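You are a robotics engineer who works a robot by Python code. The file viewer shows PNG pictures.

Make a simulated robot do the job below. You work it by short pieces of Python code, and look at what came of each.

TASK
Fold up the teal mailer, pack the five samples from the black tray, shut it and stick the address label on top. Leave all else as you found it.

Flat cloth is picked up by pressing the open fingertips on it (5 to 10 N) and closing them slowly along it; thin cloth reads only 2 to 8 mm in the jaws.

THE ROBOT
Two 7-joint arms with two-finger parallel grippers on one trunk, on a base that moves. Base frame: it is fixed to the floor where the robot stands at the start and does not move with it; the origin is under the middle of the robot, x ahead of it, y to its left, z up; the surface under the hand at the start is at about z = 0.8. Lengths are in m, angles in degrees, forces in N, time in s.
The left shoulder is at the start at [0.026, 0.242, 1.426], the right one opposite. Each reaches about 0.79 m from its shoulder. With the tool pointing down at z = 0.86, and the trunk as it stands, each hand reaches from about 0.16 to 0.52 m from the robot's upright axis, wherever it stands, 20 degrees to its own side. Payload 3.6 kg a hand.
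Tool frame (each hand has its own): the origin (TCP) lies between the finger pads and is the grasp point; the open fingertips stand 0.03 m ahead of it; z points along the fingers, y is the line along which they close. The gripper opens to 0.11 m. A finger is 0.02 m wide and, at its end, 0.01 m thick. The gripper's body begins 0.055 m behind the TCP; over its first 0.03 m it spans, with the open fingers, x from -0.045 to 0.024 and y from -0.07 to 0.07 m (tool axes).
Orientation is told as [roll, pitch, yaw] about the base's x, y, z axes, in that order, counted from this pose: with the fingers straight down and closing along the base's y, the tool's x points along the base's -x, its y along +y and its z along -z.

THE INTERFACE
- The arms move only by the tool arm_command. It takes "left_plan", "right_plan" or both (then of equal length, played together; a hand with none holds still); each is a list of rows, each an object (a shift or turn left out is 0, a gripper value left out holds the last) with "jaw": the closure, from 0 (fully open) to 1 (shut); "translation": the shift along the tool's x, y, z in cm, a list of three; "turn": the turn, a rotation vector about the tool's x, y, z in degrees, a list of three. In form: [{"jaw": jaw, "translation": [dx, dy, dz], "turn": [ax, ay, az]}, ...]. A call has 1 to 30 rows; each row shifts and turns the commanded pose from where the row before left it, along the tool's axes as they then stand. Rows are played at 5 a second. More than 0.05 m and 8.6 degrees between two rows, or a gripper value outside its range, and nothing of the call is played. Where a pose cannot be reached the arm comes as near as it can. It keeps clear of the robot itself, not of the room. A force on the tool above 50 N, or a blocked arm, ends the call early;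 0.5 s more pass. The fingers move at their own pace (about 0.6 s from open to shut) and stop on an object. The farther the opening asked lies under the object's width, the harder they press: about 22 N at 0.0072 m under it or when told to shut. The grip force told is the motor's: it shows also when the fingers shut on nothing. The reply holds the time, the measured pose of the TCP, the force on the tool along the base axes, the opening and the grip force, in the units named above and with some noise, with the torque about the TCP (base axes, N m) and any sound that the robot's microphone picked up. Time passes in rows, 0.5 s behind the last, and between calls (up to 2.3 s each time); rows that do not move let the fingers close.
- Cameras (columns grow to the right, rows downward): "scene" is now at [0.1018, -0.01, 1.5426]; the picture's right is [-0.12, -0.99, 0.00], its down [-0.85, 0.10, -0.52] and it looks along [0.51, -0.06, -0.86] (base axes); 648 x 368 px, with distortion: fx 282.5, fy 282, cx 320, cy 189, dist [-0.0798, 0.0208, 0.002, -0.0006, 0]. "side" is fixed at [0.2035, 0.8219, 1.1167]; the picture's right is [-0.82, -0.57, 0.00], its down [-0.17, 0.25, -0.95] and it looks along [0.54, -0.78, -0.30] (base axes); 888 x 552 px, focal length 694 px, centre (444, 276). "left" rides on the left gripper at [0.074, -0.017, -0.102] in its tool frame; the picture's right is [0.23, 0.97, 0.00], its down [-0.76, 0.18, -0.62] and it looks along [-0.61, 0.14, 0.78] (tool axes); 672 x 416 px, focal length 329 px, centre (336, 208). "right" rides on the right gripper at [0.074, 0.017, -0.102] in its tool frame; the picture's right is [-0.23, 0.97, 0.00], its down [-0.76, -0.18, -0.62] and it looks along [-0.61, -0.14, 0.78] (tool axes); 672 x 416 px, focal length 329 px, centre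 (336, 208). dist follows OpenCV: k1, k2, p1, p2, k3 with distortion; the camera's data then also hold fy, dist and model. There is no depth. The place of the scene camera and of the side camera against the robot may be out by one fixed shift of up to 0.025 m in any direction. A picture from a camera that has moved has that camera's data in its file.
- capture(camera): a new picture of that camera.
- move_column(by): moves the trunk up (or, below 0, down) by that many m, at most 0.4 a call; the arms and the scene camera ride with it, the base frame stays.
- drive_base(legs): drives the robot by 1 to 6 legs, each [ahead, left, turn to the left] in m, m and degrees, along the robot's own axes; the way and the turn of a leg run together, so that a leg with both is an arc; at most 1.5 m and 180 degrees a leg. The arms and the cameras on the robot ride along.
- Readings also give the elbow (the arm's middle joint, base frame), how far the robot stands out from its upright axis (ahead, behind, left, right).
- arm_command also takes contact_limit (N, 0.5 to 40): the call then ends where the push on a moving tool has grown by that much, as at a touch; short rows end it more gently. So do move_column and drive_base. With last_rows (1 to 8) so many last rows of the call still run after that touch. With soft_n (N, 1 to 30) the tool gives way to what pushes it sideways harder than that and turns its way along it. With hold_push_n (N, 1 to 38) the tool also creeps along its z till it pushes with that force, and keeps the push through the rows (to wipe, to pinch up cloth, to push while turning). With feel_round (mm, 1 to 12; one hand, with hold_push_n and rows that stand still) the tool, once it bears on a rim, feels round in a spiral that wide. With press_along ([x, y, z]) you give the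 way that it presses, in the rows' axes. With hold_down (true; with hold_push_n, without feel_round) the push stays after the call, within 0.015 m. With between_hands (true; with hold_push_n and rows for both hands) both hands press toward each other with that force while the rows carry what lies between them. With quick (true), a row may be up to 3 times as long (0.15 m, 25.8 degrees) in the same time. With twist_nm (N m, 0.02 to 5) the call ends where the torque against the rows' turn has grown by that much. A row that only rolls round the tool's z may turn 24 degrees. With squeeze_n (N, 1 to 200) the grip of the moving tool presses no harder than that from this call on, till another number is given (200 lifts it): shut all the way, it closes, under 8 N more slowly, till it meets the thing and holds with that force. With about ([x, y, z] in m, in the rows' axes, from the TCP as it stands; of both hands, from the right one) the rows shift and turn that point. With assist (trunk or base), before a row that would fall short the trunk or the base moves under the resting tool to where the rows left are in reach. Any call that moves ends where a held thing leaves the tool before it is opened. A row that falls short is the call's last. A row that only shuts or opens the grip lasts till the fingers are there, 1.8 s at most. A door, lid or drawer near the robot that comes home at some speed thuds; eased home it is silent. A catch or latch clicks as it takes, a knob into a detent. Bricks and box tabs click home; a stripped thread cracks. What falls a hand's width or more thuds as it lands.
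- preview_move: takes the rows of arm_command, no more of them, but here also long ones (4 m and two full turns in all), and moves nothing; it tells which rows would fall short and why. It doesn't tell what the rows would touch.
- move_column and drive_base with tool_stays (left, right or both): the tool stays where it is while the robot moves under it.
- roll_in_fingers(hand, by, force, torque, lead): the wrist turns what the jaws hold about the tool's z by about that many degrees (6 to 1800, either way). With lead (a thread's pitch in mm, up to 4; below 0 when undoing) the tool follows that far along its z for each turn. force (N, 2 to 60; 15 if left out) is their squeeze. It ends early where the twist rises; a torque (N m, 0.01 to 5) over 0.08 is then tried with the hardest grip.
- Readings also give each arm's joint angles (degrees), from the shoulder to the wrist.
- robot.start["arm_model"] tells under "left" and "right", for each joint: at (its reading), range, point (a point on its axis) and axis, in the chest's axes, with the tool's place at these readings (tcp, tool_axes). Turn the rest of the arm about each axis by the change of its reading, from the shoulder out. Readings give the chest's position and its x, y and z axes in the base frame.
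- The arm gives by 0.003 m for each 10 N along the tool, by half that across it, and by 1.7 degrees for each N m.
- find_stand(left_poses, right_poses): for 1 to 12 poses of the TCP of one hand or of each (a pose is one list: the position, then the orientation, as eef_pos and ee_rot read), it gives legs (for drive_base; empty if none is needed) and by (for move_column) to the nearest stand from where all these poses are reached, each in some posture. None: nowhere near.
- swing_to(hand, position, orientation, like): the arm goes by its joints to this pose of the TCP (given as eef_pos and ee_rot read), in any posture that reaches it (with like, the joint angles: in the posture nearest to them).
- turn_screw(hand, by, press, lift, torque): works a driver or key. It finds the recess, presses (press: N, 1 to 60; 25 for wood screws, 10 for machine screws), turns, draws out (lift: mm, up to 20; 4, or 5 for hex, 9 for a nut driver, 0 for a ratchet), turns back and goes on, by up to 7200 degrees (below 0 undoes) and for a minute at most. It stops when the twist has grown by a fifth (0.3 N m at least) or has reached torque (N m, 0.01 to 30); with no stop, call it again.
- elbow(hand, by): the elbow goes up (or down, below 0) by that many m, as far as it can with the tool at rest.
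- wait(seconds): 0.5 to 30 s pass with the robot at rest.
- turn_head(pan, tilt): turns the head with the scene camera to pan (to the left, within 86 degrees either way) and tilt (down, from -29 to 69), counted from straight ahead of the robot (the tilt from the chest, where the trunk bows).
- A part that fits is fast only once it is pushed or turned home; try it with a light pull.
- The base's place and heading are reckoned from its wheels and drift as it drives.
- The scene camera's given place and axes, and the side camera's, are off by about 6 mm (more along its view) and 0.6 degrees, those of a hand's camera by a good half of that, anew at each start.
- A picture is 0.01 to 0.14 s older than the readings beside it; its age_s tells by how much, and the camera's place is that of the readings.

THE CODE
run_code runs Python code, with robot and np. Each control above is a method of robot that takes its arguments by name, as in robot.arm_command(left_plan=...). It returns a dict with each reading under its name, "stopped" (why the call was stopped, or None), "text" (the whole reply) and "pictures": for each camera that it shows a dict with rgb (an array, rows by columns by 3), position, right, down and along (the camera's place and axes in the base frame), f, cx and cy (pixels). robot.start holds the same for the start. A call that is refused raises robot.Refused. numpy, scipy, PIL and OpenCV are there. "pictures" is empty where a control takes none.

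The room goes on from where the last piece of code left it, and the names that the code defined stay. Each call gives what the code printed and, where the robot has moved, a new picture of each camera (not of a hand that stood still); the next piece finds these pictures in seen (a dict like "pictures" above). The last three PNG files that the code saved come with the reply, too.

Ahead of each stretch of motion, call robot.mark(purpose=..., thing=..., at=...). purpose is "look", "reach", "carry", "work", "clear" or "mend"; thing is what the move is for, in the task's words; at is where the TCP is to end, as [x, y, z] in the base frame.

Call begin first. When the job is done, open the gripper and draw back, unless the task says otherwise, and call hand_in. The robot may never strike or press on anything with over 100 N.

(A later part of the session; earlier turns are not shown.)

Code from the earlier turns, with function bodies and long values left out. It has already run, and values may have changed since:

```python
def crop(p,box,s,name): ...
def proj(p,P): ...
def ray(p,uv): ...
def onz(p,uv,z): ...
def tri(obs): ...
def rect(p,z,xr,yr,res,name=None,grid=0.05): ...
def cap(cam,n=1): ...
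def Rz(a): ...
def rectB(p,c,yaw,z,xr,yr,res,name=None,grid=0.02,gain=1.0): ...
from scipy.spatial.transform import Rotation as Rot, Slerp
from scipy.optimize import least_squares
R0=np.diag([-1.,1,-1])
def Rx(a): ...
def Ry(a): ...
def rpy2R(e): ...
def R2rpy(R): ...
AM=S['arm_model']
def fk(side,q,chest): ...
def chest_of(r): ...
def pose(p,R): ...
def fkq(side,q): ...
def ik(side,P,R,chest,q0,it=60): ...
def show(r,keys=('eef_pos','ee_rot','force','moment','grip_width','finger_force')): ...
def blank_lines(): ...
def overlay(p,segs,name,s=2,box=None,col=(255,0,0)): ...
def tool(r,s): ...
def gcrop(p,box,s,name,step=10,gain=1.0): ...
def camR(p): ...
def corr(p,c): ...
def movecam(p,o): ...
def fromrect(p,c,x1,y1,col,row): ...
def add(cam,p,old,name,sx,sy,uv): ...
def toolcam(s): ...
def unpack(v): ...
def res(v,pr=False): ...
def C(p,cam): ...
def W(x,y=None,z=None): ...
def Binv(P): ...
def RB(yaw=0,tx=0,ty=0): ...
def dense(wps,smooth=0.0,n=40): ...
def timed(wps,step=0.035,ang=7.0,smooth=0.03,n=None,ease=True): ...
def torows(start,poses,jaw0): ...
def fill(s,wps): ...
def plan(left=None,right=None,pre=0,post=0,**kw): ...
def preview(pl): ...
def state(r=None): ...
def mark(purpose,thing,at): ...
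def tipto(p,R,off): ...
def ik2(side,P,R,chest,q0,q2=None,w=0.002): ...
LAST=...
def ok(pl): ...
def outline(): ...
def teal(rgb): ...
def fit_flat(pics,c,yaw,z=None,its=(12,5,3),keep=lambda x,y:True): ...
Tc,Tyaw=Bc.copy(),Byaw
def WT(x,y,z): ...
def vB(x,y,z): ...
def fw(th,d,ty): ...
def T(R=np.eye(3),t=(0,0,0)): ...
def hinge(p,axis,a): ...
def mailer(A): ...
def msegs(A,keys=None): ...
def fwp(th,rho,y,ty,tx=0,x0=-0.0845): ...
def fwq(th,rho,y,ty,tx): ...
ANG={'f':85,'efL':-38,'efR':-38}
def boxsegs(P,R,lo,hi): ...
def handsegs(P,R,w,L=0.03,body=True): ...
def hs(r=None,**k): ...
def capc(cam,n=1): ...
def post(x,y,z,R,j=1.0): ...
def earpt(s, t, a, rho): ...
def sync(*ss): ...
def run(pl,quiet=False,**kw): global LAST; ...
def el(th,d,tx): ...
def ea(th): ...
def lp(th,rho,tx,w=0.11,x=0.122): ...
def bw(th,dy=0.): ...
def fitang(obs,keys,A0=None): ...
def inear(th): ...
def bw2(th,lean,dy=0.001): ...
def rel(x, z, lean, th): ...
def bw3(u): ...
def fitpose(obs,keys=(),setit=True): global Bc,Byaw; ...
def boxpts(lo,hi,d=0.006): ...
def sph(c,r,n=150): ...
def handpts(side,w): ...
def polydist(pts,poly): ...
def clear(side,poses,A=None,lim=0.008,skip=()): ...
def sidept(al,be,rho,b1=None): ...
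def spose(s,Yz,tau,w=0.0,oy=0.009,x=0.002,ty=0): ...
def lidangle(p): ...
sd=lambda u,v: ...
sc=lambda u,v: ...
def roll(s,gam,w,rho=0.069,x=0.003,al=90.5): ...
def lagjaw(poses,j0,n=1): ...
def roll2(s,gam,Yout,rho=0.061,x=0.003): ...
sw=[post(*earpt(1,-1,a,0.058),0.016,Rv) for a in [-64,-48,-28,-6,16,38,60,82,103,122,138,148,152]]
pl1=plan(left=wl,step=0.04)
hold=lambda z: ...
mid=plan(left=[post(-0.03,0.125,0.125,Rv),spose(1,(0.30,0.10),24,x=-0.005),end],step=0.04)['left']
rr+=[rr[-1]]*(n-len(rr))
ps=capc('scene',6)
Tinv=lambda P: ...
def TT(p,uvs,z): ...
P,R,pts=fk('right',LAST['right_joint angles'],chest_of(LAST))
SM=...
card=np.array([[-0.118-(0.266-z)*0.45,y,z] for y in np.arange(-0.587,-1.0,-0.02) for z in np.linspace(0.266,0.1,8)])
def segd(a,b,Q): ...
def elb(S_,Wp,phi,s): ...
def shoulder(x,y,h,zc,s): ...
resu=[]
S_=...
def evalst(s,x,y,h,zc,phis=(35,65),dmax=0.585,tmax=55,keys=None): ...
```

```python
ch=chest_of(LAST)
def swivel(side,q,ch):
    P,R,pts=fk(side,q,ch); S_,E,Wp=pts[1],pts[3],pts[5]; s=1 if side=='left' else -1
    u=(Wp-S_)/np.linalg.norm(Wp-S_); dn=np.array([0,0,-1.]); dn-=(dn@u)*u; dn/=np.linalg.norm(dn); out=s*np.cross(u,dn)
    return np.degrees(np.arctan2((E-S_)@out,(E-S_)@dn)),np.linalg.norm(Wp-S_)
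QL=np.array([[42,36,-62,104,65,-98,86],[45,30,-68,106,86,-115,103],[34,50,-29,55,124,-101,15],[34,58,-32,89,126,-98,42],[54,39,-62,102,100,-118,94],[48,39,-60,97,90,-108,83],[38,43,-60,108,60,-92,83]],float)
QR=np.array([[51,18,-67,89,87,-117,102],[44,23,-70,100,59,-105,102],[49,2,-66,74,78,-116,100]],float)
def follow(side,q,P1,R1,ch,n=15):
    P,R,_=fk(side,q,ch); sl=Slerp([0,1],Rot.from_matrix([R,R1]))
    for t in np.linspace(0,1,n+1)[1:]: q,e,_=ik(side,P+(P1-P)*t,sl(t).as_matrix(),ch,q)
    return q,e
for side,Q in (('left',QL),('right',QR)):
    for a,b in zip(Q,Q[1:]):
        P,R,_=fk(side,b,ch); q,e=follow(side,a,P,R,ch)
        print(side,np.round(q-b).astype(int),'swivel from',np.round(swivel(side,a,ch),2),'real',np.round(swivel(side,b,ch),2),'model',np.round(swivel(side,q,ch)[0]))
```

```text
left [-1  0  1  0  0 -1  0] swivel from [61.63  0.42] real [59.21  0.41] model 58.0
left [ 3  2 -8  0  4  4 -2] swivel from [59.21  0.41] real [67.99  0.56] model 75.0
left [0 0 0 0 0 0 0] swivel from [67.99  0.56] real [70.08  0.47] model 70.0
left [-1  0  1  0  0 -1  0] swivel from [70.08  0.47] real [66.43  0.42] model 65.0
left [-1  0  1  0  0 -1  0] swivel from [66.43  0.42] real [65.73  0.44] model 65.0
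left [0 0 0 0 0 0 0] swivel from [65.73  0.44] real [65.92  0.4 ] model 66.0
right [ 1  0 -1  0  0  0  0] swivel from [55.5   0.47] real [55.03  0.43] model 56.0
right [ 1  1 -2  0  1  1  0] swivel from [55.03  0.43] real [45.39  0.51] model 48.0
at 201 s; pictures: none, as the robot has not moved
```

```python
for phis in ((60,80),(80,100)):
 print(phis)
 for s in (1,-1):
  for h in range(15,91,15):
    L=[]
    for y in np.arange(-0.2,-0.91,-0.05):
      for zc in (1.25,1.31,1.37,1.43):
        o=evalst(s,-0.51,y,-s*h,zc,phis,tmax=45); L.append((min(v[0] for v in o.values()),round(y,2),zc,o))
    L.sort(key=lambda a:-a[0]); print(s,h,[float(x) for x in L[0][:3]],{k:(float(v[0]),v[1]) for k,v in L[0][3].items()})
```

```text
(60, 80)
1 15 [-0.042, -0.8, 1.25] {'green': (0.026, 45), 'blue': (0.032, 45), 'orange': (-0.042, 10), 'yellow': (-0.034, 15), 'red': (-0.026, 45)}
1 30 [-0.02, -0.75, 1.31] {'green': (0.034, 45), 'blue': (0.033, 45), 'orange': (-0.02, 0), 'yellow': (-0.005, 15), 'red': (-0.008, 15)}
1 45 [0.012, -0.7, 1.37] {'green': (0.048, 20), 'blue': (0.038, 0), 'orange': (0.016, 0), 'yellow': (0.012, 25), 'red': (0.031, 15)}
1 60 [0.025, -0.6, 1.31] {'green': (0.089, 25), 'blue': (0.075, 0), 'orange': (0.029, 0), 'yellow': (0.025, 5), 'red': (0.051, 25)}
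1 75 [0.038, -0.65, 1.43] {'green': (0.064, 20), 'blue': (0.038, 0), 'orange': (0.038, 0), 'yellow': (0.054, 15), 'red': (0.07, 10)}
1 90 [0.037, -0.55, 1.43] {'green': (0.071, 20), 'blue': (0.05, 0), 'orange': (0.045, 0), 'yellow': (0.037, 25), 'red': (0.067, 15)}
-1 15 [-0.043, -0.4, 1.25] {'green': (-0.035, 20), 'blue': (-0.043, 5), 'orange': (-0.043, 15), 'yellow': (-0.043, 10), 'red': (-0.033, 10)}
-1 30 [-0.041, -0.6, 1.31] {'green': (-0.013, 30), 'blue': (-0.027, 0), 'orange': (-0.041, 15), 'yellow': (-0.026, 0), 'red': (-0.01, 5)}
-1 45 [-0.021, -0.8, 1.25] {'green': (-0.01, 25), 'blue': (-0.021, 0), 'orange': (-0.02, 30), 'yellow': (0.005, 15), 'red': (-0.016, 0)}
-1 60 [-0.022, -0.7, 1.37] {'green': (0.044, 15), 'blue': (0.01, 0), 'orange': (-0.022, 0), 'yellow': (-0.003, 0), 'red': (0.027, 0)}
-1 75 [-0.002, -0.55, 1.43] {'green': (0.059, 20), 'blue': (0.02, 0), 'orange': (-0.002, 0), 'yellow': (0.011, 20), 'red': (0.042, 15)}
-1 90 [0.0, -0.6, 1.43] {'green': (0.058, 20), 'blue': (0.019, 0), 'orange': (0.0, 0), 'yellow': (0.001, 25), 'red': (0.044, 15)}
(80, 100)
1 15 [-0.014, -0.8, 1.25] {'green': (0.036, 45), 'blue': (0.04, 45), 'orange': (-0.014, 0), 'yellow': (-0.014, 15), 'red': (-0.014, 15)}
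1 30 [0.018, -0.75, 1.31] {'green': (0.05, 30), 'blue': (0.05, 5), 'orange': (0.022, 0), 'yellow': (0.018, 15), 'red': (0.023, 20)}
1 45 [0.045, -0.75, 1.37] {'green': (0.06, 15), 'blue': (0.052, 0), 'orange': (0.045, 0), 'yellow': (0.054, 10), 'red': (0.057, 10)}
1 60 [0.064, -0.65, 1.37] {'green': (0.092, 15), 'blue': (0.079, 0), 'orange': (0.064, 0), 'yellow': (0.064, 10), 'red': (0.074, 5)}
1 75 [0.072, -0.6, 1.37] {'green': (0.099, 15), 'blue': (0.082, 0), 'orange': (0.072, 0), 'yellow': (0.075, 5), 'red': (0.084, 0)}
1 90 [0.069, -0.55, 1.37] {'green': (0.093, 15), 'blue': (0.077, 0), 'orange': (0.069, 0), 'yellow': (0.076, 5), 'red': (0.082, 0)}
-1 15 [-0.037, -0.55, 1.25] {'green': (-0.027, 35), 'blue': (-0.019, 0), 'orange': (-0.037, 0), 'yellow': (-0.021, 0), 'red': (-0.01, 5)}
-1 30 [-0.011, -0.6, 1.31] {'green': (0.011, 30), 'blue': (0.015, 0), 'orange': (-0.011, 0), 'yellow': (0.005, 0), 'red': (0.019, 5)}
-1 45 [0.008, -0.8, 1.25] {'green': (0.012, 25), 'blue': (0.017, 0), 'orange': (0.008, 0), 'yellow': (0.028, 15), 'red': (0.019, 0)}
-1 60 [0.025, -0.8, 1.31] {'green': (0.059, 10), 'blue': (0.051, 0), 'orange': (0.025, 0), 'yellow': (0.033, 0), 'red': (0.051, 0)}
-1 75 [0.042, -0.9, 1.31] {'green': (0.061, 15), 'blue': (0.059, 0), 'orange': (0.042, 0), 'yellow': (0.052, 0), 'red': (0.06, 0)}
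-1 90 [0.028, -0.85, 1.37] {'green': (0.083, 10), 'blue': (0.069, 0), 'orange': (0.028, 0), 'yellow': (0.036, 0), 'red': (0.069, 0)}
at 201 s; pictures: none, as the robot has not moved
```

```python
def chestT(x,y,h,zc):
    f=(1.429-zc)/0.179; fx=0.0046+0.030*f; bow=1+4.6*f
    p=WT(x,y,0); Rb=Rz(Tyaw+h)
    return np.array([p[0],p[1],zc])+Rb@np.array([fx,0,0]),Rb@Ry(bow)
def RT(yaw,tilt=0,roll=0): return Rz(Tyaw+yaw)@Ry(-tilt)@Rx(roll)@R0
def lidpts(xb,yb):
    A=dict(ANG); m=mailer(A); out=[]
    for k in ['lid','tuck','dL','dR']:
        p=m[k]
        for i in range(len(p)): out+=list(np.linspace(p[i],p[(i+1)%len(p)],6))
        out+=list((p+p.mean(0))/2)+[p.mean(0)]
    return np.array(out)+[xb,yb,0]
def armclear(side,q,ch,obs):
    P,R,pts=fk(side,q,ch); S_,E,F_,Wp,W7=[Tinv(pts[i]) for i in (1,3,4,5,6)]; cam=Tinv(P+R@np.array([.079,-.018 if side=='left' else .018,-.108])); b1=Tinv(P+R@np.array([0,.045,-.08])); b2=Tinv(P+R@np.array([0,-.045,-.08]))
    return [min(segd(S_,E,Q)-0.062,segd(E,F_,Q)-0.06,segd(F_,Wp,Q)-0.052,segd(Wp,W7,Q)-0.055,segd(cam,cam+1e-4,Q)-0.028,segd(b1,b2,Q)-0.035) for Q in obs]
def setswivel(side,P,R,ch,q0,phi):
    lim=AM[side]['_lim']; cp,cR=ch; Pt=cR.T@(P-cp); Rt=cR.T@R
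    def f(q):
        p,Rr_,_,_=fkq(side,q)
        return np.r_[(Pt-p)*100,20*Rot.from_matrix(Rt@Rr_.T).as_rotvec(),(swivel(side,q,ch)[0]-phi)*0.02,(q-q0)*1e-4]
    s=least_squares(f,np.clip(q0,lim[:,0]+2.1,lim[:,1]-2.1),bounds=(lim[:,0]+2,lim[:,1]-2)); return s.x
def simcycle(x,y,h,zc,xb,yb,phi,tilts,verbose=False):
    ch=chestT(x,y,h,zc); obs=[card,lidpts(xb,yb)]
    via=(WT(-0.02,-0.52,0.15),RT(-15,5))
    q=setswivel('left',*via,ch,np.array([50,45,-60,100,90,-110,85.]),phi); res={}
    for k,py in zip(['orange','blue','yellow','green','red'],[0.07,0.0,-0.07,0.04,-0.04]):
        sx,sy,a=SM[k]; a=-25 if a is None else a; Rg=RT(a,tilts[k])
        path=[(WT(sx,sy,0.11)-0.01*Rg[:,2],Rg),(WT(sx,sy,0.04),Rg),(WT(sx,sy,0.11)-0.01*Rg[:,2],Rg),via,(WT(xb-0.0,yb-0.2,0.15),RT(0,5)),(WT(xb,yb+py,0.15),RT(0)),(WT(xb+0.01,yb+py,0.04),RT(0)),(WT(xb,yb+py,0.15),RT(0)),(WT(xb-0.0,yb-0.2,0.15),RT(0,5)),via]
        c=np.array([1.,1.]); em=0
        for i,(P,R) in enumerate(path):
            P0_,R0_,_=fk('left',q,ch); sl=Slerp([0,1],Rot.from_matrix([R0_,R]))
            for t in (0.25,0.5,0.75,1):
                q,e,_=ik('left',P0_+(P-P0_)*t,sl(t).as_matrix(),ch,q,it=20); em=max(em,e); cc=armclear('left',q,ch,obs); c=np.minimum(c,cc)
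            if verbose: print(k,i,np.round(q).astype(int),np.round(swivel('left',q,ch),2),np.round(cc,3),round(e,4))
        res[k]=(np.round(c*1000).astype(int).tolist(),int(em*1000))
    return res
import time; t0=time.time()
tl={'orange':0,'blue':0,'yellow':18,'green':20,'red':15}
for (y,h,zc) in [(-0.65,-60,1.37),(-0.60,-60,1.33),(-0.6,-75,1.37),(-0.7,-45,1.35)]:
    for phi in (70,90):
        print(y,h,zc,phi,simcycle(-0.51,y,h,zc,-0.13,-0.2,phi,tl),round(time.time()-t0))
```

```text
-0.65 -60 1.37 70 {'orange': ([7, 14], 61), 'blue': ([37, 24], 100), 'yellow': ([8, 23], 171), 'green': ([46, 24], 117), 'red': ([27, 24], 141)} 1
-0.65 -60 1.37 90 {'orange': ([7, 14], 61), 'blue': ([37, 24], 100), 'yellow': ([8, 23], 171), 'green': ([46, 24], 117), 'red': ([27, 24], 141)} 1
-0.6 -60 1.33 70 {'orange': ([7, -22], 52), 'blue': ([37, -10], 53), 'yellow': ([18, -7], 51), 'green': ([46, -18], 54), 'red': ([32, -6], 52)} 2
-0.6 -60 1.33 90 {'orange': ([7, -22], 52), 'blue': ([37, -10], 53), 'yellow': ([18, -7], 51), 'green': ([46, -18], 54), 'red': ([32, -6], 52)} 2
-0.6 -75 1.37 70 {'orange': ([8, -52], 221), 'blue': ([61, -28], 262), 'yellow': ([61, -28], 385), 'green': ([61, -28], 276), 'red': ([61, -28], 278)} 4
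-0.6 -75 1.37 90 {'orange': ([8, -52], 221), 'blue': ([61, -28], 262), 'yellow': ([61, -28], 385), 'green': ([61, -28], 276), 'red': ([61, -28], 278)} 5
-0.7 -45 1.35 70 {'orange': ([7, 24], 0), 'blue': ([37, 24], 0), 'yellow': ([18, 24], 12), 'green': ([46, 24], 0), 'red': ([32, 24], 3)} 6
-0.7 -45 1.35 90 {'orange': ([7, 24], 0), 'blue': ([37, 24], 0), 'yellow': ([18, 24], 12), 'green': ([46, 24], 0), 'red': ([32, 24], 3)} 6
at 201 s; pictures: none, as the robot has not moved
```

```python
print(simcycle(-0.51,-0.65,-60,1.37,-0.13,-0.2,85,tl,True))
```

```text
orange 0 [  89   55 -140   86  103  -44   94] [133.31   0.48] [0.067 0.306] 0.0
orange 1 [  73   47 -135   70  108  -35   84] [139.02   0.53] [0.1   0.291] 0.0
orange 2 [  90   55 -140   86  103  -44   94] [133.56   0.48] [0.067 0.307] 0.0
orange 3 [  91  112 -143  122   62  -53   88] [126.59   0.34] [0.046 0.052] 0.0
orange 4 [  53  110 -145  129   -3  -35  153] [-176.34    0.31] [0.107 0.078] 0.0
orange 5 [  -8   74 -145   76   80   75   44] [-99.81   0.51] [0.222 0.048] 0.0001
orange 6 [ -14   55 -144   49   89   67   62] [-90.32   0.57] [0.182 0.02 ] 0.0001
orange 7 [  -8   74 -145   76   80   75   44] [-99.8    0.51] [0.222 0.048] 0.0
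orange 8 [  16  101 -117  129  142   41  -22] [-161.37    0.31] [0.107 0.078] 0.0
orange 9 [-54 117 -34 122 161  26 -17] [-176.36    0.34] [0.046 0.052] 0.0
blue 0 [-64 126 -13  97 162  -8  -7] [172.54   0.44] [0.1   0.185] 0.03
blue 1 [-64 120 -14 102 162   6 -20] [172.37   0.42] [0.088 0.145] 0.1008
blue 2 [-64 126 -13  97 162  -8  -7] [172.54   0.44] [0.1   0.185] 0.03
blue 3 [-57 120 -33 122 156  27 -11] [-173.36    0.34] [0.046 0.052] 0.0
blue 4 [-51 102 -58 129 131  49  -6] [-146.78    0.31] [0.107 0.078] 0.0
blue 5 [-57  88 -76  94  81  53  38] [-124.82    0.45] [0.255 0.056] 0.0
blue 6 [-45  72 -71  72  74  34  53] [-140.03    0.52] [0.237 0.027] 0.0001
blue 7 [-59  88 -74  94  81  53  38] [-124.91    0.45] [0.255 0.056] 0.0
blue 8 [-50 102 -59 129 131  49  -6] [-147.02    0.31] [0.108 0.078] 0.0001
blue 9 [-54 118 -34 122 161  26 -17] [-176.3     0.34] [0.046 0.052] 0.0
yellow 0 [-64 145  -3  94 162   1  20] [168.33   0.45] [0.093 0.363] 0.1013
yellow 1 [-64 145  -4  94 162  -3  22] [169.31   0.45] [0.093 0.352] 0.1716
yellow 2 [-64 145  -3  94 162   1  20] [168.33   0.45] [0.093 0.363] 0.1013
yellow 3 [-63 125 -31 122 144  30   4] [-165.51    0.34] [0.047 0.052] 0.0002
yellow 4 [-64 104 -47 129 128  52  -2] [-142.41    0.31] [0.107 0.078] 0.0
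yellow 5 [-64  96 -63 108  95  49  28] [-129.01    0.4 ] [0.237 0.054] 0.0001
yellow 6 [-54  76 -53  87  98  24  30] [-150.79    0.48] [0.243 0.023] 0.0001
yellow 7 [-64  96 -63 108  95  49  28] [-129.02    0.4 ] [0.237 0.054] 0.0
yellow 8 [-59 103 -51 129 129  51  -3] [-144.2     0.31] [0.107 0.078] 0.0
yellow 9 [-59 122 -32 122 152  28  -5] [-170.68    0.34] [0.046 0.052] 0.0
green 0 [-64 117  -8  88 162   4 -17] [164.75   0.47] [0.168 0.203] 0.0432
green 1 [-64 118 -13  93 162  15 -21] [170.16   0.46] [0.152 0.171] 0.1178
green 2 [-64 117  -8  88 162   4 -17] [164.73   0.47] [0.168 0.203] 0.0432
green 3 [-54 118 -33 122 161  26 -17] [-176.      0.34] [0.047 0.052] 0.0001
green 4 [-45 101 -63 129 132  48  -7] [-148.21    0.31] [0.107 0.078] 0.0
green 5 [-53  83 -83  84  75  57  44] [-121.64    0.49] [0.253 0.058] 0.0001
green 6 [-41  67 -81  60  65  42  62] [-133.47    0.55] [0.231 0.033] 0.0001
green 7 [-55  83 -81  84  74  56  44] [-121.94    0.49] [0.254 0.058] 0.0
green 8 [-44 101 -64 129 132  48  -7] [-148.46    0.31] [0.107 0.078] 0.0
green 9 [-53 117 -34 122 162  26 -18] [-176.72    0.34] [0.046 0.052] 0.0
red 0 [-64 139 -13  95 162   8   6] [176.85   0.45] [0.129 0.278] 0.0711
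red 1 [-64 134 -13  99 162  15  -2] [175.38   0.43] [0.118 0.245] 0.1413
red 2 [-64 137 -11  94 162   6   6] [174.61   0.45] [0.129 0.28 ] 0.0689
red 3 [-60 122 -32 122 150  28  -4] [-169.81    0.34] [0.047 0.052] 0.0001
red 4 [-58 103 -52 129 129  51  -4] [-144.66    0.31] [0.107 0.078] 0.0
red 5 [-62  93 -68 102  89  50  32] [-127.31    0.42] [0.256 0.055] 0.0
red 6 [-51  75 -60  81  86  27  42] [-146.54    0.49] [0.242 0.027] 0.0001
red 7 [-64  93 -65 102  89  50  32] [-127.17    0.42] [0.255 0.055] 0.0
red 8 [-57 103 -53 129 129  51  -4] [-144.75    0.31] [0.107 0.078] 0.0001
red 9 [-58 121 -32 122 153  27  -7] [-171.72    0.34] [0.046 0.052] 0.0
{'orange': ([7, 14], 61), 'blue': ([37, 24], 100), 'yellow': ([8, 23], 171), 'green': ([46, 24], 117), 'red': ([27, 24], 141)}
at 201 s; pictures: none, as the robot has not moved
```

```python
def simcycle(x,y,h,zc,xb,yb,phi,verbose=False,pyaw=0,keys=('orange','yellow','blue','green','red')):
    ch=chestT(x,y,h,zc); obs=[card,lidpts(xb,yb)]; S_=shoulder(x,y,h,zc,1)
    v1=(WT(0.045,-0.60,0.14),RT(-20,0)); v2=(WT(xb-0.01,yb-0.2,0.15),RT(-8+pyaw/2,0))
    q=setswivel('left',*v1,ch,np.array([50,45,-60,80,90,-110,85.]),phi); res={}; sw0=swivel('left',q,ch)[0]
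    for k,py in zip(keys,[0.07,0.0,-0.07,0.04,-0.04]):
        sx,sy,a=SM[k]; a=-25 if a is None else a
        for t in range(0,41,4):
            Rg=RT(a,t)
            if np.linalg.norm(Tinv(WT(sx,sy,0.04)-0.19*Rg[:,2])-S_)<0.572: break
        for tp in range(0,31,4):
            Rp=RT(pyaw,0,tp) if pyaw==0 else RT(pyaw,tp)
            if np.linalg.norm(Tinv(WT(xb+0.01,yb+py,0.04)-0.19*Rp[:,2])-S_)<0.575: break
        up=(WT(sx,sy,0.10)-0.01*Rg[:,2],Rg)
        path=[up,(WT(sx,sy,0.04),Rg),up,v1,v2,(WT(xb,yb+py,0.14),Rp),(WT(xb+0.01,yb+py,0.04),Rp),(WT(xb,yb+py,0.14),Rp),v2,v1]
        c=np.array([1.,1.]); em=0; mg=99
        for i,(P,R) in enumerate(path):
            P0_,R0_,_=fk('left',q,ch); sl=Slerp([0,1],Rot.from_matrix([R0_,R]))
            for u in (0.25,0.5,0.75,1):
                q,e,_=ik('left',P0_+(P-P0_)*u,sl(u).as_matrix(),ch,q,it=20); em=max(em,e); cc=armclear('left',q,ch,obs); c=np.minimum(c,cc)
                lim=AM['left']['_lim']; mg=min(mg,(q-lim[:,0]).min(),(lim[:,1]-q).min())
            if verbose: print(k,i,np.round(q).astype(int),np.round(swivel('left',q,ch),2),np.round(cc,3),round(e,4))
        res[k[0]]=(np.round(c*1000).astype(int).tolist(),int(em*1000),int(mg),t,tp)
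    return int(sw0),int(swivel('left',q,ch)[0]),res
for (y,h,zc) in [(-0.70,-45,1.35),(-0.65,-45,1.31),(-0.72,-35,1.31),(-0.62,-55,1.33)]:
  for xb,yb in [(-0.03,-0.2),(-0.08,-0.22)]:
    for phi in (75,95):
        print(y,h,zc,xb,yb,simcycle(-0.51,y,h,zc,xb,yb,phi))
```

```text
-0.7 -45 1.35 -0.03 -0.2 (75, 83, {'o': ([-24, 38], 0, 2, 0, 20), 'y': ([-13, 36], 0, 2, 20, 0), 'b': ([48, 40], 0, 2, 0, 0), 'g': ([44, 38], 0, 2, 16, 8), 'r': ([12, 41], 0, 2, 12, 0)})
-0.7 -45 1.35 -0.03 -0.2 (95, 178, {'o': ([1, 38], 5, 2, 0, 20), 'y': ([48, 36], 183, 2, 20, 0), 'b': ([48, 40], 111, 2, 0, 0), 'g': ([48, 38], 136, 2, 16, 8), 'r': ([48, 41], 150, 2, 12, 0)})
-0.7 -45 1.35 -0.08 -0.22 (75, 75, {'o': ([-24, 33], 0, 2, 0, 0), 'y': ([-16, 33], 0, 2, 20, 0), 'b': ([35, 33], 0, 2, 0, 0), 'g': ([35, 33], 0, 2, 16, 0), 'r': ([7, 33], 0, 2, 12, 0)})
-0.7 -45 1.35 -0.08 -0.22 (95, 178, {'o': ([1, 33], 5, 2, 0, 0), 'y': ([35, 33], 183, 2, 20, 0), 'b': ([35, 33], 111, 2, 0, 0), 'g': ([35, 33], 218, 2, 16, 0), 'r': ([35, 33], 167, 2, 12, 0)})
-0.65 -45 1.31 -0.03 -0.2 (75, 77, {'o': ([-10, 40], 0, 2, 0, 0), 'y': ([-22, 36], 0, 2, 20, 0), 'b': ([48, 40], 0, 2, 0, 0), 'g': ([48, 41], 0, 2, 8, 0), 'r': ([12, 41], 0, 2, 12, 0)})
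-0.65 -45 1.31 -0.03 -0.2 (95, 77, {'o': ([30, 42], 33, 2, 0, 0), 'y': ([48, 36], 163, 2, 20, 0), 'b': ([48, 40], 0, 2, 0, 0), 'g': ([48, 41], 0, 2, 8, 0), 'r': ([12, 41], 0, 2, 12, 0)})
-0.65 -45 1.31 -0.08 -0.22 (75, 74, {'o': ([-10, 33], 0, 2, 0, 0), 'y': ([-25, 33], 0, 2, 20, 0), 'b': ([35, 33], 0, 2, 0, 0), 'g': ([35, 33], 0, 2, 8, 0), 'r': ([8, 33], 0, 2, 12, 0)})
-0.65 -45 1.31 -0.08 -0.22 (95, 74, {'o': ([30, 33], 0, 10, 0, 0), 'y': ([-4, 33], 0, 10, 20, 0), 'b': ([35, 33], 0, 2, 0, 0), 'g': ([35, 33], 0, 2, 8, 0), 'r': ([8, 33], 0, 2, 12, 0)})
-0.72 -35 1.31 -0.03 -0.2 (75, 97, {'o': ([-30, 42], 0, 7, 0, 12), 'y': ([-35, 36], 0, 10, 20, 0), 'b': ([46, 40], 0, 2, 0, 0), 'g': ([48, 44], 117, 2, 16, 0), 'r': ([48, 41], 0, 19, 12, 0)})
-0.72 -35 1.31 -0.03 -0.2 (94, 97, {'o': ([26, 42], 0, 2, 0, 12), 'y': ([-9, 36], 0, 2, 20, 0), 'b': ([48, 40], 86, 2, 0, 0), 'g': ([48, 44], 117, 2, 16, 0), 'r': ([48, 41], 0, 19, 12, 0)})
-0.72 -35 1.31 -0.08 -0.22 (75, 70, {'o': ([-30, 33], 0, 2, 0, 0), 'y': ([-35, 33], 0, 3, 20, 0), 'b': ([35, 33], 0, 3, 0, 0), 'g': ([24, 33], 0, 3, 16, 0), 'r': ([-15, 33], 0, 4, 12, 0)})
-0.72 -35 1.31 -0.08 -0.22 (94, 76, {'o': ([26, 33], 22, 2, 0, 0), 'y': ([-14, 33], 0, 7, 20, 0), 'b': ([35, 33], 0, 2, 0, 0), 'g': ([35, 33], 117, 2, 16, 0), 'r': ([19, 33], 0, 17, 12, 0)})
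-0.62 -55 1.33 -0.03 -0.2 (75, 80, {'o': ([0, 40], 0, 2, 0, 0), 'y': ([-11, 36], 0, 2, 20, 0), 'b': ([48, 40], 0, 2, 0, 0), 'g': ([48, 41], 0, 2, 8, 0), 'r': ([25, 41], 0, 2, 8, 0)})
-0.62 -55 1.33 -0.03 -0.2 (95, 80, {'o': ([14, 40], 0, 2, 0, 0), 'y': ([-11, 36], 0, 2, 20, 0), 'b': ([48, 40], 0, 2, 0, 0), 'g': ([48, 41], 0, 2, 8, 0), 'r': ([25, 41], 0, 2, 8, 0)})
-0.62 -55 1.33 -0.08 -0.22 (75, 67, {'o': ([0, 33], 0, 2, 0, 0), 'y': ([-18, 33], 0, 2, 20, 0), 'b': ([35, 33], 0, 2, 0, 0), 'g': ([35, 33], 0, 2, 8, 0), 'r': ([15, 33], 0, 2, 8, 0)})
-0.62 -55 1.33 -0.08 -0.22 (95, 67, {'o': ([14, 33], 0, 2, 0, 0), 'y': ([-18, 33], 0, 2, 20, 0), 'b': ([35, 33], 0, 2, 0, 0), 'g': ([35, 33], 0, 2, 8, 0), 'r': ([15, 33], 0, 2, 8, 0)})
at 201 s; pictures: none, as the robot has not moved
```

```python
print(simcycle(-0.51,-0.65,-45,1.31,-0.03,-0.2,85,True,keys=('orange','yellow')))
print(simcycle(-0.51,-0.68,-60,1.40,-0.03,-0.2,70,True,keys=('orange','yellow')))
```

```text
orange 0 [  41   36  -42   81   85 -111   99] [56.38  0.5 ] [0.033 0.149] 0.0001
orange 1 [ 38  31 -43  69  75 -98  87] [55.09  0.53] [0.004 0.164] 0.0
orange 2 [  41   36  -42   81   85 -112   99] [55.87  0.5 ] [0.032 0.15 ] 0.0
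orange 3 [ 14  69 -28 106  94 -97  80] [83.46  0.41] [0.057 0.097] 0.0001
orange 4 [ -7 116 -60 124  72 -20  80] [161.53   0.34] [0.129 0.075] 0.0001
orange 5 [-46 106 -72  78  46  47  78] [-144.23    0.5 ] [0.245 0.057] 0.0
orange 6 [-46  86 -48  58   8  35 109] [-170.43    0.55] [0.241 0.04 ] 0.0
orange 7 [-55 107 -68  78  50  50  75] [-140.06    0.5 ] [0.242 0.057] 0.0
orange 8 [-47 134 -45 124 112  17  36] [-164.63    0.34] [0.128 0.075] 0.0001
orange 9 [-56 143  -7 106 127 -15  49] [167.8    0.41] [0.057 0.134] 0.0001
yellow 0 [-64 145  23  96  80 -27 103] [143.3    0.45] [0.075 0.318] 0.1076
yellow 1 [-64 145  21 100  65 -28 119] [145.15   0.43] [0.067 0.302] 0.1632
yellow 2 [-64 145  23  96  80 -27 103] [143.29   0.45] [0.075 0.318] 0.1076
yellow 3 [-56 127   6 106 105 -34  70] [147.2    0.41] [0.057 0.134] 0.0
yellow 4 [-15 118 -56 124  66 -16  85] [166.29   0.34] [0.128 0.075] 0.0002
yellow 5 [-36 113 -72  94  50  32  80] [-154.71    0.45] [0.25  0.058] 0.0001
yellow 6 [-53  95 -42  77  24  21 106] [-169.52    0.51] [0.24  0.036] 0.0001
yellow 7 [-38 113 -71  94  52  33  78] [-153.21    0.45] [0.249 0.058] 0.0
yellow 8 [ -5 115 -61 124  73 -21  79] [160.58   0.34] [0.128 0.075] 0.0001
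yellow 9 [  10   65  -21  106   93 -102   81] [78.13  0.41] [0.057 0.098] 0.0
(85, 78, {'o': ([4, 40], 0, 3, 0, 0), 'y': ([48, 36], 163, 2, 20, 0)})
orange 0 [   7   35   -5   82   67 -103   84] [46.18  0.49] [0.016 0.208] 0.0001
orange 1 [ 11  30  -9  65  58 -87  72] [45.14  0.54] [-0.006  0.221] 0.0
orange 2 [   7   34   -5   82   67 -104   83] [45.73  0.49] [0.015 0.209] 0.0
orange 3 [-32  46  19 101  77 -93  62] [74.39  0.43] [0.057 0.134] 0.0
orange 4 [-64  24  45 107  78 -79  42] [93.25  0.4 ] [0.128 0.075] 0.0001
orange 5 [-60  27  53  67  59 -67  22] [95.93  0.53] [0.276 0.055] 0.0001
orange 6 [-35  36  42  25  53 -45   2] [89.68  0.6 ] [0.192 0.035] 0.0001
orange 7 [-61  27  52  67  60 -67  22] [96.84  0.53] [0.276 0.055] 0.0
orange 8 [-60  21  47 107  78 -85  41] [86.19  0.4 ] [0.128 0.075] 0.0
orange 9 [-30  42  22 101  76 -97  61] [68.48  0.43] [0.057 0.134] 0.0001
yellow 0 [ 19  28 -11  70  40 -82  66] [38.28  0.53] [0.011 0.25 ] 0.0
yellow 1 [ 25  24 -16  48  33 -62  58] [39.57  0.57] [0.001 0.279] 0.0
yellow 2 [ 19  28 -11  70  40 -82  66] [38.28  0.53] [0.011 0.25 ] 0.0
yellow 3 [-32  45  20 101  77 -94  62] [72.63  0.43] [0.056 0.134] 0.0001
yellow 4 [-64  24  45 107  78 -80  42] [92.44  0.4 ] [0.128 0.075] 0.0
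yellow 5 [-62  24  55  76  77 -73  19] [94.01  0.51] [0.282 0.056] 0.0
yellow 6 [-43  30  47  46  70 -59   3] [87.95  0.57] [0.222 0.04 ] 0.0001
yellow 7 [-62  24  55  76  77 -73  19] [93.97  0.51] [0.282 0.056] 0.0
yellow 8 [-61  22  47 107  78 -83  41] [88.52  0.4 ] [0.128 0.075] 0.0
yellow 9 [-31  43  21 101  77 -95  62] [71.03  0.43] [0.057 0.134] 0.0001
(70, 71, {'o': ([-6, 35], 0, 2, 0, 28), 'y': ([1, 40], 0, 2, 20, 12)})
at 201 s; pictures: none, as the robot has not moved
```

```python
def scan(x,y,h,zc,k,phis=(50,70,90,110,130),dmax=0.58):
    ch=chestT(x,y,h,zc); S_=shoulder(x,y,h,zc,1); sx,sy,a=SM[k]; a=-25 if a is None else a
    for t in range(0,51,3):
        Rg=RT(a,t)
        if np.linalg.norm(Tinv(WT(sx,sy,0.04)-0.19*Rg[:,2])-S_)<dmax: break
    q=np.array([35,30,-40,60,70,-90,85.]); out=[]
    for phi in phis:
        q=setswivel('left',WT(sx,sy,0.04),Rg,ch,q,phi); out.append(int(1000*armclear('left',q,ch,[card])[0]))
    return t,out,np.round(q).astype(int).tolist()
for h in (-30,-45,-60,-75,-90):
  for zc in (1.31,1.37,1.43):
    best=None
    for y in np.arange(-0.45,-0.86,-0.05):
        o={k:scan(-0.51,y,h,zc,k,phis=(70,)) for k in SM}
        if max(v[0] for v in o.values())>39: continue
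        sc_=min(v[1][0] for v in o.values())
        if best is None or sc_>best[0]: best=(sc_,round(y,2))
    if best:
        print(h,zc,best)
        for k in ('orange','yellow','green'): print('     ',k,scan(-0.51,best[1],h,zc,k))
```

```text
-30 1.31 (0, np.float64(-0.75))
      orange (0, [-45, 0, 41, 78, 96], [84, 25, -134, 66, 116, -49, 73])
      yellow (18, [-25, 3, 32, 57, 75], [79, 12, -134, 46, 104, -40, 67])
      green (18, [10, 37, 62, 82, 99], [75, 38, -125, 45, 121, -34, 15])
-45 1.31 (26, np.float64(-0.7))
      orange (0, [-16, 26, 69, 100, 100], [85, 41, -134, 77, 106, -46, 86])
      yellow (6, [-2, 29, 59, 85, 106], [79, 25, -130, 47, 122, -50, 60])
      green (3, [24, 53, 78, 100, 116], [72, 50, -119, 46, 129, -52, 21])
-45 1.37 (23, np.float64(-0.7))
      orange (0, [-8, 30, 68, 96, 100], [71, 34, -129, 60, 111, -44, 76])
      yellow (24, [-3, 23, 49, 69, 79], [67, 21, -129, 43, 81, -33, 87])
      green (21, [32, 61, 86, 107, 123], [58, 48, -111, 45, 106, -23, 24])
-60 1.31 (43, np.float64(-0.65))
      orange (0, [0, 43, 84, 100, 100], [84, 57, -132, 85, 98, -45, 96])
      yellow (0, [11, 43, 74, 101, 121], [78, 40, -126, 51, 127, -54, 60])
      green (0, [31, 65, 94, 117, 135], [64, 67, -109, 56, 124, -52, 28])
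-60 1.37 (44, np.float64(-0.65))
      orange (0, [-2, 43, 86, 100, 100], [68, 50, -123, 70, 102, -41, 87])
      yellow (12, [24, 53, 80, 102, 115], [66, 35, -123, 44, 106, -40, 69])
      green (6, [50, 78, 105, 127, 143], [48, 58, -99, 42, 122, -42, 20])
-75 1.31 (50, np.float64(-0.55))
      orange (0, [18, 58, 95, 100, 100], [79, 65, -127, 82, 101, -45, 98])
      yellow (0, [23, 50, 75, 97, 114], [72, 48, -120, 44, 131, -56, 61])
      green (0, [53, 85, 111, 132, 146], [43, 76, -88, 58, 122, -52, 34])
-75 1.37 (53, np.float64(-0.55))
      orange (0, [15, 58, 96, 100, 100], [62, 57, -116, 67, 105, -42, 89])
      yellow (18, [24, 53, 78, 98, 104], [61, 43, -117, 44, 94, -38, 84])
      green (6, [67, 98, 124, 144, 159], [33, 66, -82, 46, 118, -41, 29])
-75 1.43 (51, np.float64(-0.65))
      orange (0, [13, 51, 88, 100, 100], [34, 60, -92, 64, 94, -36, 83])
      yellow (15, [36, 63, 88, 107, 113], [44, 47, -103, 43, 89, -30, 76])
      green (21, [42, 68, 95, 119, 139], [-2, 59, -48, 43, 99, -15, 19])
-90 1.31 (49, np.float64(-0.5))
      orange (0, [12, 53, 92, 100, 100], [53, 81, -100, 84, 100, -45, 98])
      yellow (0, [19, 49, 76, 101, 119], [62, 64, -108, 48, 129, -55, 61])
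      green (0, [45, 78, 106, 127, 143], [-31, 77, -12, 58, 122, -52, 33])
-90 1.37 (56, np.float64(-0.5))
      orange (0, [11, 56, 96, 100, 100], [39, 70, -90, 69, 102, -42, 91])
      yellow (15, [27, 57, 84, 105, 113], [50, 57, -102, 45, 99, -39, 79])
      green (3, [64, 92, 117, 138, 153], [-3, 68, -42, 43, 124, -46, 25])
-90 1.43 (49, np.float64(-0.6))
      orange (0, [10, 49, 87, 100, 100], [1, 65, -56, 66, 91, -36, 84])
      yellow (12, [40, 67, 94, 115, 121], [27, 57, -81, 44, 94, -32, 70])
      green (21, [38, 65, 93, 118, 139], [-28, 55, -18, 44, 99, -15, 17])
at 201 s; pictures: none, as the robot has not moved
```

```python
def simV(x,y,h,zc,xb,yb,phi,verbose=False,pyaw=0,keys=('orange','yellow','blue','green','red'),pys=(0.06,0.0,-0.07,0.03,-0.04)):
    ch=chestT(x,y,h,zc); obs=[card,lidpts(xb,yb)]; S_=shoulder(x,y,h,zc,1); lim=AM['left']['_lim']
    q=setswivel('left',WT(0.05,-0.78,0.04),RT(-8.5),ch,np.array([50,40,-70,70,90,-80,85.]),phi); res={}
    v1=(WT(0.08,-0.60,0.125),RT(-15,0)); v2=(WT(min(xb-0.005,0.07),yb-0.2,0.14),RT(-5+pyaw/2,0))
    for k,py in zip(keys,pys):
        sx,sy,a=SM[k]; a=-25 if a is None else a
        for t in range(0,41,4):
            Rg=RT(a,t)
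            if np.linalg.norm(Tinv(WT(sx,sy,0.04)-0.19*Rg[:,2])-S_)<0.575: break
        az=np.arctan2(yb+py-S_[1],xb-S_[0])
        for tp in range(0,41,4):
            Rp=RT(0,tp) if pyaw==0 else RT(pyaw,tp)
            if np.linalg.norm(Tinv(WT(xb+0.01,yb+py,0.04)-0.19*Rp[:,2])-S_)<0.58: break
        up=(WT(sx,sy,0.10)-0.01*Rg[:,2],Rg)
        path=[up,(WT(sx,sy,0.04),Rg),up,v1,v2,(WT(xb,yb+py,0.14),Rp),(WT(xb+0.01,yb+py,0.04),Rp),(WT(xb,yb+py,0.14),Rp),v2,v1]
        c=np.array([1.,1.]); em=0; mg=99
        for i,(P,R) in enumerate(path):
            P0_,R0_,_=fk('left',q,ch); sl=Slerp([0,1],Rot.from_matrix([R0_,R]))
            for u in (0.25,0.5,0.75,1):
                q,e,_=ik('left',P0_+(P-P0_)*u,sl(u).as_matrix(),ch,q,it=20); em=max(em,e); cc=armclear('left',q,ch,obs); c=np.minimum(c,cc)
                mg=min(mg,(q-lim[:,0]).min(),(lim[:,1]-q).min())
            if verbose: print(k,i,np.round(q).astype(int),np.round(swivel('left',q,ch),2),np.round(cc,3),round(e,4))
        res[k[0]]=(np.round(c*1000).astype(int).tolist(),int(em*1000),int(mg),t,tp)
    return int(swivel('left',q,ch)[0]),res
for (y,h,zc) in [(-0.68,-45,1.33),(-0.66,-55,1.35),(-0.62,-60,1.33),(-0.6,-70,1.37)]:
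  for xb,yb in [(0.07,-0.21),(0.0,-0.21)]:
    for phi in (70,85):
        print(y,h,zc,xb,yb,phi,simV(-0.51,y,h,zc,xb,yb,phi))
```

```text
-0.68 -45 1.33 0.07 -0.21 70 (79, {'o': ([28, 66], 0, 22, 0, 40), 'y': ([25, 54], 21, 2, 16, 8), 'b': ([92, 40], 161, 2, 0, 0), 'g': ([91, 66], 123, 2, 12, 20), 'r': ([93, 41], 145, 2, 8, 0)})
-0.68 -45 1.33 0.07 -0.21 85 (79, {'o': ([59, 66], 0, 8, 0, 40), 'y': ([40, 54], 21, 2, 16, 8), 'b': ([92, 40], 161, 2, 0, 0), 'g': ([91, 66], 123, 2, 12, 20), 'r': ([93, 41], 145, 2, 8, 0)})
-0.68 -45 1.33 0.0 -0.21 70 (79, {'o': ([28, 49], 52, 2, 0, 4), 'y': ([-7, 36], 0, 2, 16, 0), 'b': ([72, 40], 0, 2, 0, 0), 'g': ([51, 40], 0, 2, 12, 0), 'r': ([15, 41], 0, 2, 8, 0)})
-0.68 -45 1.33 0.0 -0.21 85 (79, {'o': ([59, 49], 52, 2, 0, 4), 'y': ([-7, 36], 0, 2, 16, 0), 'b': ([72, 40], 0, 2, 0, 0), 'g': ([51, 40], 0, 2, 12, 0), 'r': ([15, 41], 0, 2, 8, 0)})
-0.66 -55 1.35 0.07 -0.21 70 (168, {'o': ([39, 66], 0, 2, 0, 40), 'y': ([68, 9], 159, 2, 12, 12), 'b': ([94, -6], 148, 2, 0, 0), 'g': ([94, 66], 201, 2, 8, 28), 'r': ([94, -4], 44, 2, 8, 0)})
-0.66 -55 1.35 0.07 -0.21 85 (128, {'o': ([72, 66], 0, 2, 0, 40), 'y': ([71, 63], 0, 2, 12, 12), 'b': ([94, 40], 0, 2, 0, 0), 'g': ([94, 66], 0, 2, 8, 28), 'r': ([94, 41], 0, 2, 8, 0)})
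-0.66 -55 1.35 0.0 -0.21 70 (109, {'o': ([39, 49], 0, 2, 0, 12), 'y': ([38, 36], 0, 32, 12, 0), 'b': ([78, 40], 0, 32, 0, 0), 'g': ([78, 40], 0, 32, 8, 0), 'r': ([53, 41], 0, 32, 8, 0)})
-0.66 -55 1.35 0.0 -0.21 85 (109, {'o': ([72, 49], 0, 2, 0, 12), 'y': ([38, 36], 0, 32, 12, 0), 'b': ([78, 40], 0, 32, 0, 0), 'g': ([78, 40], 0, 32, 8, 0), 'r': ([53, 41], 0, 32, 8, 0)})
-0.62 -60 1.33 0.07 -0.21 70 (121, {'o': ([48, 66], 0, 2, 0, 20), 'y': ([78, 36], 0, 2, 8, 0), 'b': ([94, 40], 0, 2, 0, 0), 'g': ([94, 49], 0, 2, 0, 4), 'r': ([94, 41], 0, 2, 0, 0)})
-0.62 -60 1.33 0.07 -0.21 85 (121, {'o': ([72, 66], 0, 2, 0, 20), 'y': ([78, 36], 0, 2, 8, 0), 'b': ([94, 40], 0, 2, 0, 0), 'g': ([94, 49], 0, 2, 0, 4), 'r': ([94, 41], 0, 2, 0, 0)})
-0.62 -60 1.33 0.0 -0.21 70 (53, {'o': ([48, 39], 0, 2, 0, 0), 'y': ([78, 36], 248, 2, 8, 0), 'b': ([78, 40], 110, 2, 0, 0), 'g': ([78, 24], 99, 2, 0, 0), 'r': ([97, 24], 185, 2, 0, 0)})
-0.62 -60 1.33 0.0 -0.21 85 (53, {'o': ([72, 39], 0, 14, 0, 0), 'y': ([28, 36], 0, 2, 8, 0), 'b': ([78, 40], 67, 2, 0, 0), 'g': ([78, 24], 99, 2, 0, 0), 'r': ([97, 24], 185, 2, 0, 0)})
-0.6 -70 1.37 0.07 -0.21 70 (83, {'o': ([52, 66], 0, 2, 0, 40), 'y': ([30, 63], 0, 2, 12, 12), 'b': ([93, 40], 0, 2, 0, 0), 'g': ([85, 66], 0, 2, 8, 32), 'r': ([55, 41], 0, 2, 4, 0)})
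-0.6 -70 1.37 0.07 -0.21 85 (132, {'o': ([72, 66], 0, 2, 0, 40), 'y': ([94, 63], 0, 2, 12, 12), 'b': ([94, 40], 0, 2, 0, 0), 'g': ([94, 66], 34, 2, 8, 32), 'r': ([94, 41], 0, 2, 4, 0)})
-0.6 -70 1.37 0.0 -0.21 70 (68, {'o': ([52, 49], 0, 2, 0, 16), 'y': ([21, 36], 0, 2, 12, 0), 'b': ([73, 40], 0, 2, 0, 0), 'g': ([68, 40], 0, 2, 8, 0), 'r': ([41, 41], 0, 2, 4, 0)})
-0.6 -70 1.37 0.0 -0.21 85 (-108, {'o': ([72, -41], 228, 2, 0, 16), 'y': ([98, -51], 435, 2, 12, 0), 'b': ([131, -49], 322, 2, 0, 0), 'g': ([123, -50], 270, 2, 8, 0), 'r': ([129, -51], 413, 2, 4, 0)})
at 201 s; pictures: none, as the robot has not moved
```

```python
print(simV(-0.51,-0.68,-45,1.33,0.07,-0.21,80,True,keys=('orange','yellow')))
ch=chestT(-0.51,-0.68,-45,1.33)
for phi in (45,60,80):
    q=np.array([50,40,-70,70,90,-80,85.]); print(phi)
    for P,R in [(WT(0.05,-0.78,0.04),RT(-8.5)),(WT(0.05,-0.78,0.1),RT(-8.5)),(WT(0.08,-0.6,0.125),RT(-15)),(WT(0.07,-0.41,0.14),RT(-5)),(WT(0.07,-0.28,0.14),RT(0)),(WT(0.07,-0.2,0.14),RT(0)),(WT(0.07,-0.2,0.04),RT(0))]:
        q=setswivel('left',P,R,ch,q,phi); print('   ',np.round(q).astype(int),np.round(swivel('left',q,ch),2),np.round(armclear('left',q,ch,[card,lidpts(0.07,-0.21)]),3))
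```

```text
orange 0 [ 51  47 -68  82  91 -91  96] [80.23  0.49] [0.072 0.226] 0.0
orange 1 [ 47  40 -68  69  84 -80  87] [79.84  0.53] [0.049 0.228] 0.0
orange 2 [ 51  47 -68  82  91 -91  96] [80.08  0.49] [0.072 0.226] 0.0
orange 3 [ 38  75 -64  95  95 -75  71] [101.43   0.45] [0.094 0.142] 0.0
orange 4 [ 25 100 -73  96 108 -44  47] [137.     0.44] [0.168 0.071] 0.0001
orange 5 [  23   95 -126   70   89   50   31] [-162.02    0.53] [0.254 0.12 ] 0.0001
orange 6 [  11   69 -133   40  100   55   44] [-139.18    0.58] [0.199 0.099] 0.0002
orange 7 [  27   95 -129   70   88   50   31] [-162.67    0.53] [0.255 0.12 ] 0.0
orange 8 [ 34  99 -81  96 107 -46  48] [134.89   0.44] [0.168 0.071] 0.0
orange 9 [ 43  75 -69  95  95 -74  71] [103.07   0.45] [0.094 0.142] 0.0
yellow 0 [ 57  34 -70  65  72 -79  81] [75.54  0.54] [0.07 0.27] 0.0002
yellow 1 [ 54  25 -71  46  67 -65  70] [75.43  0.57] [0.036 0.293] 0.0
yellow 2 [ 57  34 -70  65  72 -79  81] [75.33  0.54] [0.069 0.27 ] 0.0
yellow 3 [ 40  75 -66  95  95 -75  71] [102.14   0.45] [0.094 0.142] 0.0001
yellow 4 [ 27  99 -75  96 107 -44  47] [136.45   0.44] [0.168 0.071] 0.0001
yellow 5 [  47  103 -116   71  160  -31  -19] [159.87   0.52] [0.263 0.077] 0.0
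yellow 6 [-25  77 -40  46 160 -35 -23] [155.47   0.58] [0.228 0.054] 0.0
yellow 7 [-64  56  49  71 103 -67  16] [101.6    0.52] [0.259 0.077] 0.0
yellow 8 [-62  70  37  96  98 -73  54] [105.79   0.44] [0.168 0.071] 0.0001
yellow 9 [-64 133   0  95 127 -22  47] [161.31   0.45] [0.093 0.142] 0.0023
(161, {'o': ([49, 66], 0, 14, 0, 40), 'y': ([36, 54], 21, 2, 16, 8)})
45
    [  30   28  -29   69   67 -100   81] [45.    0.53] [-0.027  0.254]
    [  30   31  -27   80   76 -114   91] [45.   0.5] [-0.007  0.246]
    [   5   39    7   95   82 -123   70] [45.    0.45] [0.07  0.142]
    [ -16   36   42   95   85 -126   55] [45.    0.45] [0.168 0.067]
    [ -21   39   58   79   82 -120   35] [45.   0.5] [0.196 0.057]
    [ -22   45   65   61   78 -112   17] [45.    0.55] [0.205 0.058]
    [-10  47  54  34  65 -86  -3] [45.    0.59] [0.179 0.046]
60
    [ 35  34 -45  69  74 -92  84] [60.    0.53] [0.007 0.237]
    [  36   39  -43   80   82 -104   94] [60.   0.5] [0.033 0.229]
    [   4   50   -3   95   86 -111   72] [60.    0.45] [0.094 0.142]
    [ -25   44   38   95   88 -114   55] [60.    0.45] [0.171 0.067]
    [ -31   44   53   79   88 -110   36] [60.   0.5] [0.22  0.057]
    [ -31   48   59   61   87 -104   18] [60.    0.55] [0.223 0.058]
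    [-15  50  43  34  76 -82  -2] [60.    0.59] [0.189 0.046]
80
    [ 47  40 -69  69  84 -80  87] [80.    0.53] [0.049 0.228]
    [ 50  46 -68  80  89 -89  95] [80.   0.5] [0.076 0.225]
    [  9  63 -21  95  90 -94  72] [80.    0.45] [0.094 0.142]
    [ 123  111 -145   95   97  -76   54] [101.81   0.45] [0.171 0.068]
    [ 135  128 -133   79   95  -94   35] [80.   0.5] [0.242 0.057]
    [ 136  126 -129   61   98  -92   18] [80.    0.55] [0.241 0.058]
    [ 162  128 -145   35   85  -79   -1] [71.21  0.59] [0.197 0.046]
at 201 s; pictures: none, as the robot has not moved
```

```python
ch=chest_of(LAST)
def replay(side,q,poses,ch,sub=3,wts=None):
    P0_,R0_,_=fk(side,q,ch); em=0
    for w in poses:
        P,R=w[0],w[1]; sl=Slerp([0,1],Rot.from_matrix([R0_,R]))
        for u in np.linspace(0,1,sub+1)[1:]: q,e,_=ik(side,P0_+(P-P0_)*u,sl(u).as_matrix(),ch,q,it=20); em=max(em,e)
        P0_,R0_=P,R
    return q,em
q,e=replay('left',QL[1].copy(),mid,ch,4); print(np.round(q),QL[2],np.round(swivel('left',q,ch),1),np.round(swivel('left',QL[2],ch),1))
q,e=replay('right',QR[1].copy(),rr,ch,4); print(np.round(q),QR[2],np.round(swivel('right',q,ch),1),np.round(swivel('right',QR[2],ch),1))
q,e=replay('left',QL[0].copy(),pl1['left']+sw,ch,4); print(np.round(q),QL[1],np.round(swivel('left',q,ch),1),np.round(swivel('left',QL[1],ch),1))
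```

```text
[  34.   50.  -30.   56.  124. -101.   15.] [  34.   50.  -29.   55.  124. -101.   15.] [68.   0.6] [68.   0.6]
[  50.    1.  -67.   72.   78. -115.   99.] [  49.    2.  -66.   74.   78. -116.  100.] [46.6  0.5] [45.4  0.5]
[  45.   30.  -68.  105.   86. -115.  103.] [  45.   30.  -68.  106.   86. -115.  103.] [59.1  0.4] [59.2  0.4]
at 201 s; pictures: none, as the robot has not moved
```

```python
LIM=AM['left']['_lim']
def leg(q,poses,ch,obs,stepm=0.03):
    c=np.array([1.,1.]); em=0; mg=99; rate=0
    P0_,R0_,_=fk('left',q,ch)
    for P,R in poses:
        sl=Slerp([0,1],Rot.from_matrix([R0_,R])); n=max(2,int(np.ceil(np.linalg.norm(P-P0_)/stepm)))
        for u in np.linspace(0,1,n+1)[1:]:
            qn,e,_=ik('left',P0_+(P-P0_)*u,sl(u).as_matrix(),ch,q,it=12); rate=max(rate,np.abs(qn-q).max()); q=qn
            em=max(em,e); c=np.minimum(c,armclear('left',q,ch,obs)); mg=min(mg,(q-LIM[:,0]).min(),(LIM[:,1]-q).min())
        P0_,R0_=P,R
    return q,c,em,mg,rate
def trial(x,y,h,zc,xb,yb,phi,pyaw,zt,verbose=False):
    ch=chestT(x,y,h,zc); obs=[card,lidpts(xb,yb)]; S_=shoulder(x,y,h,zc,1)
    v1=(WT(0.09,-0.62,zt),RT(-15,0)); v2=(WT(min(xb-0.005,0.08),yb-0.2,zt),RT(-5+pyaw/2,0))
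    q1=setswivel('left',*v1,ch,np.array([10,45,0,90,85,-110,70.]),phi); out={}
    for k in ('orange','yellow','green'):
        sx,sy,a=SM[k]
        for t in range(0,41,4):
            Rg=RT(a,t)
            if np.linalg.norm(Tinv(WT(sx,sy,0.04)-0.19*Rg[:,2])-S_)<0.578: break
        else: return None
        out[k]=leg(q1,[(WT(sx,sy,0.10),Rg),(WT(sx,sy,0.04),Rg)],ch,obs)+(t,)
    for py in (0.06,-0.06):
        for tp in range(0,26,4):
            Rp=RT(0,tp*0.7,tp*0.7) if pyaw==0 else RT(pyaw,tp)
            if np.linalg.norm(Tinv(WT(xb+0.01,yb+py,0.04)-0.19*Rp[:,2])-S_)<0.585: break
        else: return None
        if tp>8 and pyaw==0: return None
        out[py]=leg(q1,[v2,(WT(xb,yb+py,zt),Rp),(WT(xb+0.01,yb+py,0.04),Rp)],ch,obs)+(tp,)
    if verbose:
        print('v1',np.round(q1))
        for k,o in out.items(): print(k,np.round(o[0]).astype(int),int(swivel('left',o[0],ch)[0]),np.round(o[1]*1000),round(o[2],4),int(o[3]),int(o[4]),o[5])
    v=list(out.values())
    return min(o[1][0] for o in v),min(o[1][1] for o in v),max(o[2] for o in v),min(o[3] for o in v),max(o[4] for o in v)
rng=np.random.default_rng(0); RES=[]; t0=time.time()
while time.time()-t0<50:
    p=(-0.5,rng.uniform(-0.75,-0.42),rng.uniform(-90,-35),rng.uniform(1.27,1.45),rng.uniform(-0.08,0.14),rng.uniform(-0.22,-0.19),rng.uniform(45,110),rng.choice([0,90]),0.135)
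    o=trial(*p)
    if o: RES.append((p,o))
print(len(RES))
good=[(p,o) for p,o in RES if o[2]<0.002 and o[3]>6 and o[4]<22]
for p,o in sorted(good,key=lambda a:-a[1][0])[:15]: print(np.round(p,3).tolist(),np.round(o,3).tolist())
```

```text
108
[-0.5, -0.54, -79.032, 1.345, 0.084, -0.205, 68.445, 90.0, 0.135] [0.021, 0.006, 0.0, 8.104, 10.628]
[-0.5, -0.602, -65.912, 1.311, 0.076, -0.194, 74.504, 0.0, 0.135] [0.016, 0.039, 0.0, 9.713, 10.04]
[-0.5, -0.611, -70.266, 1.34, 0.01, -0.207, 66.264, 90.0, 0.135] [0.009, 0.006, 0.0, 7.15, 10.227]
[-0.5, -0.543, -76.175, 1.308, 0.058, -0.205, 57.173, 90.0, 0.135] [0.008, 0.006, 0.0, 12.559, 9.883]
[-0.5, -0.632, -58.566, 1.328, 0.051, -0.21, 70.455, 0.0, 0.135] [0.006, 0.039, 0.0, 10.806, 10.959]
[-0.5, -0.511, -80.045, 1.298, 0.059, -0.2, 51.628, 0.0, 0.135] [0.004, 0.039, 0.0, 17.028, 9.883]
[-0.5, -0.468, -84.124, 1.322, 0.094, -0.212, 49.791, 90.0, 0.135] [0.002, 0.006, 0.0, 16.844, 10.867]
[-0.5, -0.579, -68.005, 1.296, 0.055, -0.192, 60.7, 90.0, 0.135] [0.001, 0.006, 0.0, 13.214, 9.804]
[-0.5, -0.599, -57.038, 1.275, -0.005, -0.22, 76.365, 0.0, 0.135] [0.001, 0.039, 0.0, 6.599, 13.033]
[-0.5, -0.539, -62.217, 1.273, 0.133, -0.22, 79.284, 0.0, 0.135] [-0.001, 0.039, 0.0, 13.202, 15.037]
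[-0.5, -0.593, -82.857, 1.336, 0.004, -0.213, 64.134, 90.0, 0.135] [-0.001, 0.006, 0.0, 7.137, 9.615]
[-0.5, -0.597, -74.228, 1.311, 0.073, -0.199, 57.706, 90.0, 0.135] [-0.001, 0.006, 0.0, 15.195, 9.48]
[-0.5, -0.59, -67.829, 1.276, 0.022, -0.201, 66.984, 90.0, 0.135] [-0.003, 0.006, 0.0, 7.626, 9.351]
[-0.5, -0.437, -78.389, 1.285, 0.053, -0.2, 65.857, 0.0, 0.135] [-0.004, 0.039, 0.0, 10.725, 10.99]
[-0.5, -0.467, -85.707, 1.339, -0.044, -0.209, 45.845, 90.0, 0.135] [-0.005, 0.006, 0.0, 6.951, 11.285]
at 201 s; pictures: none, as the robot has not moved
```

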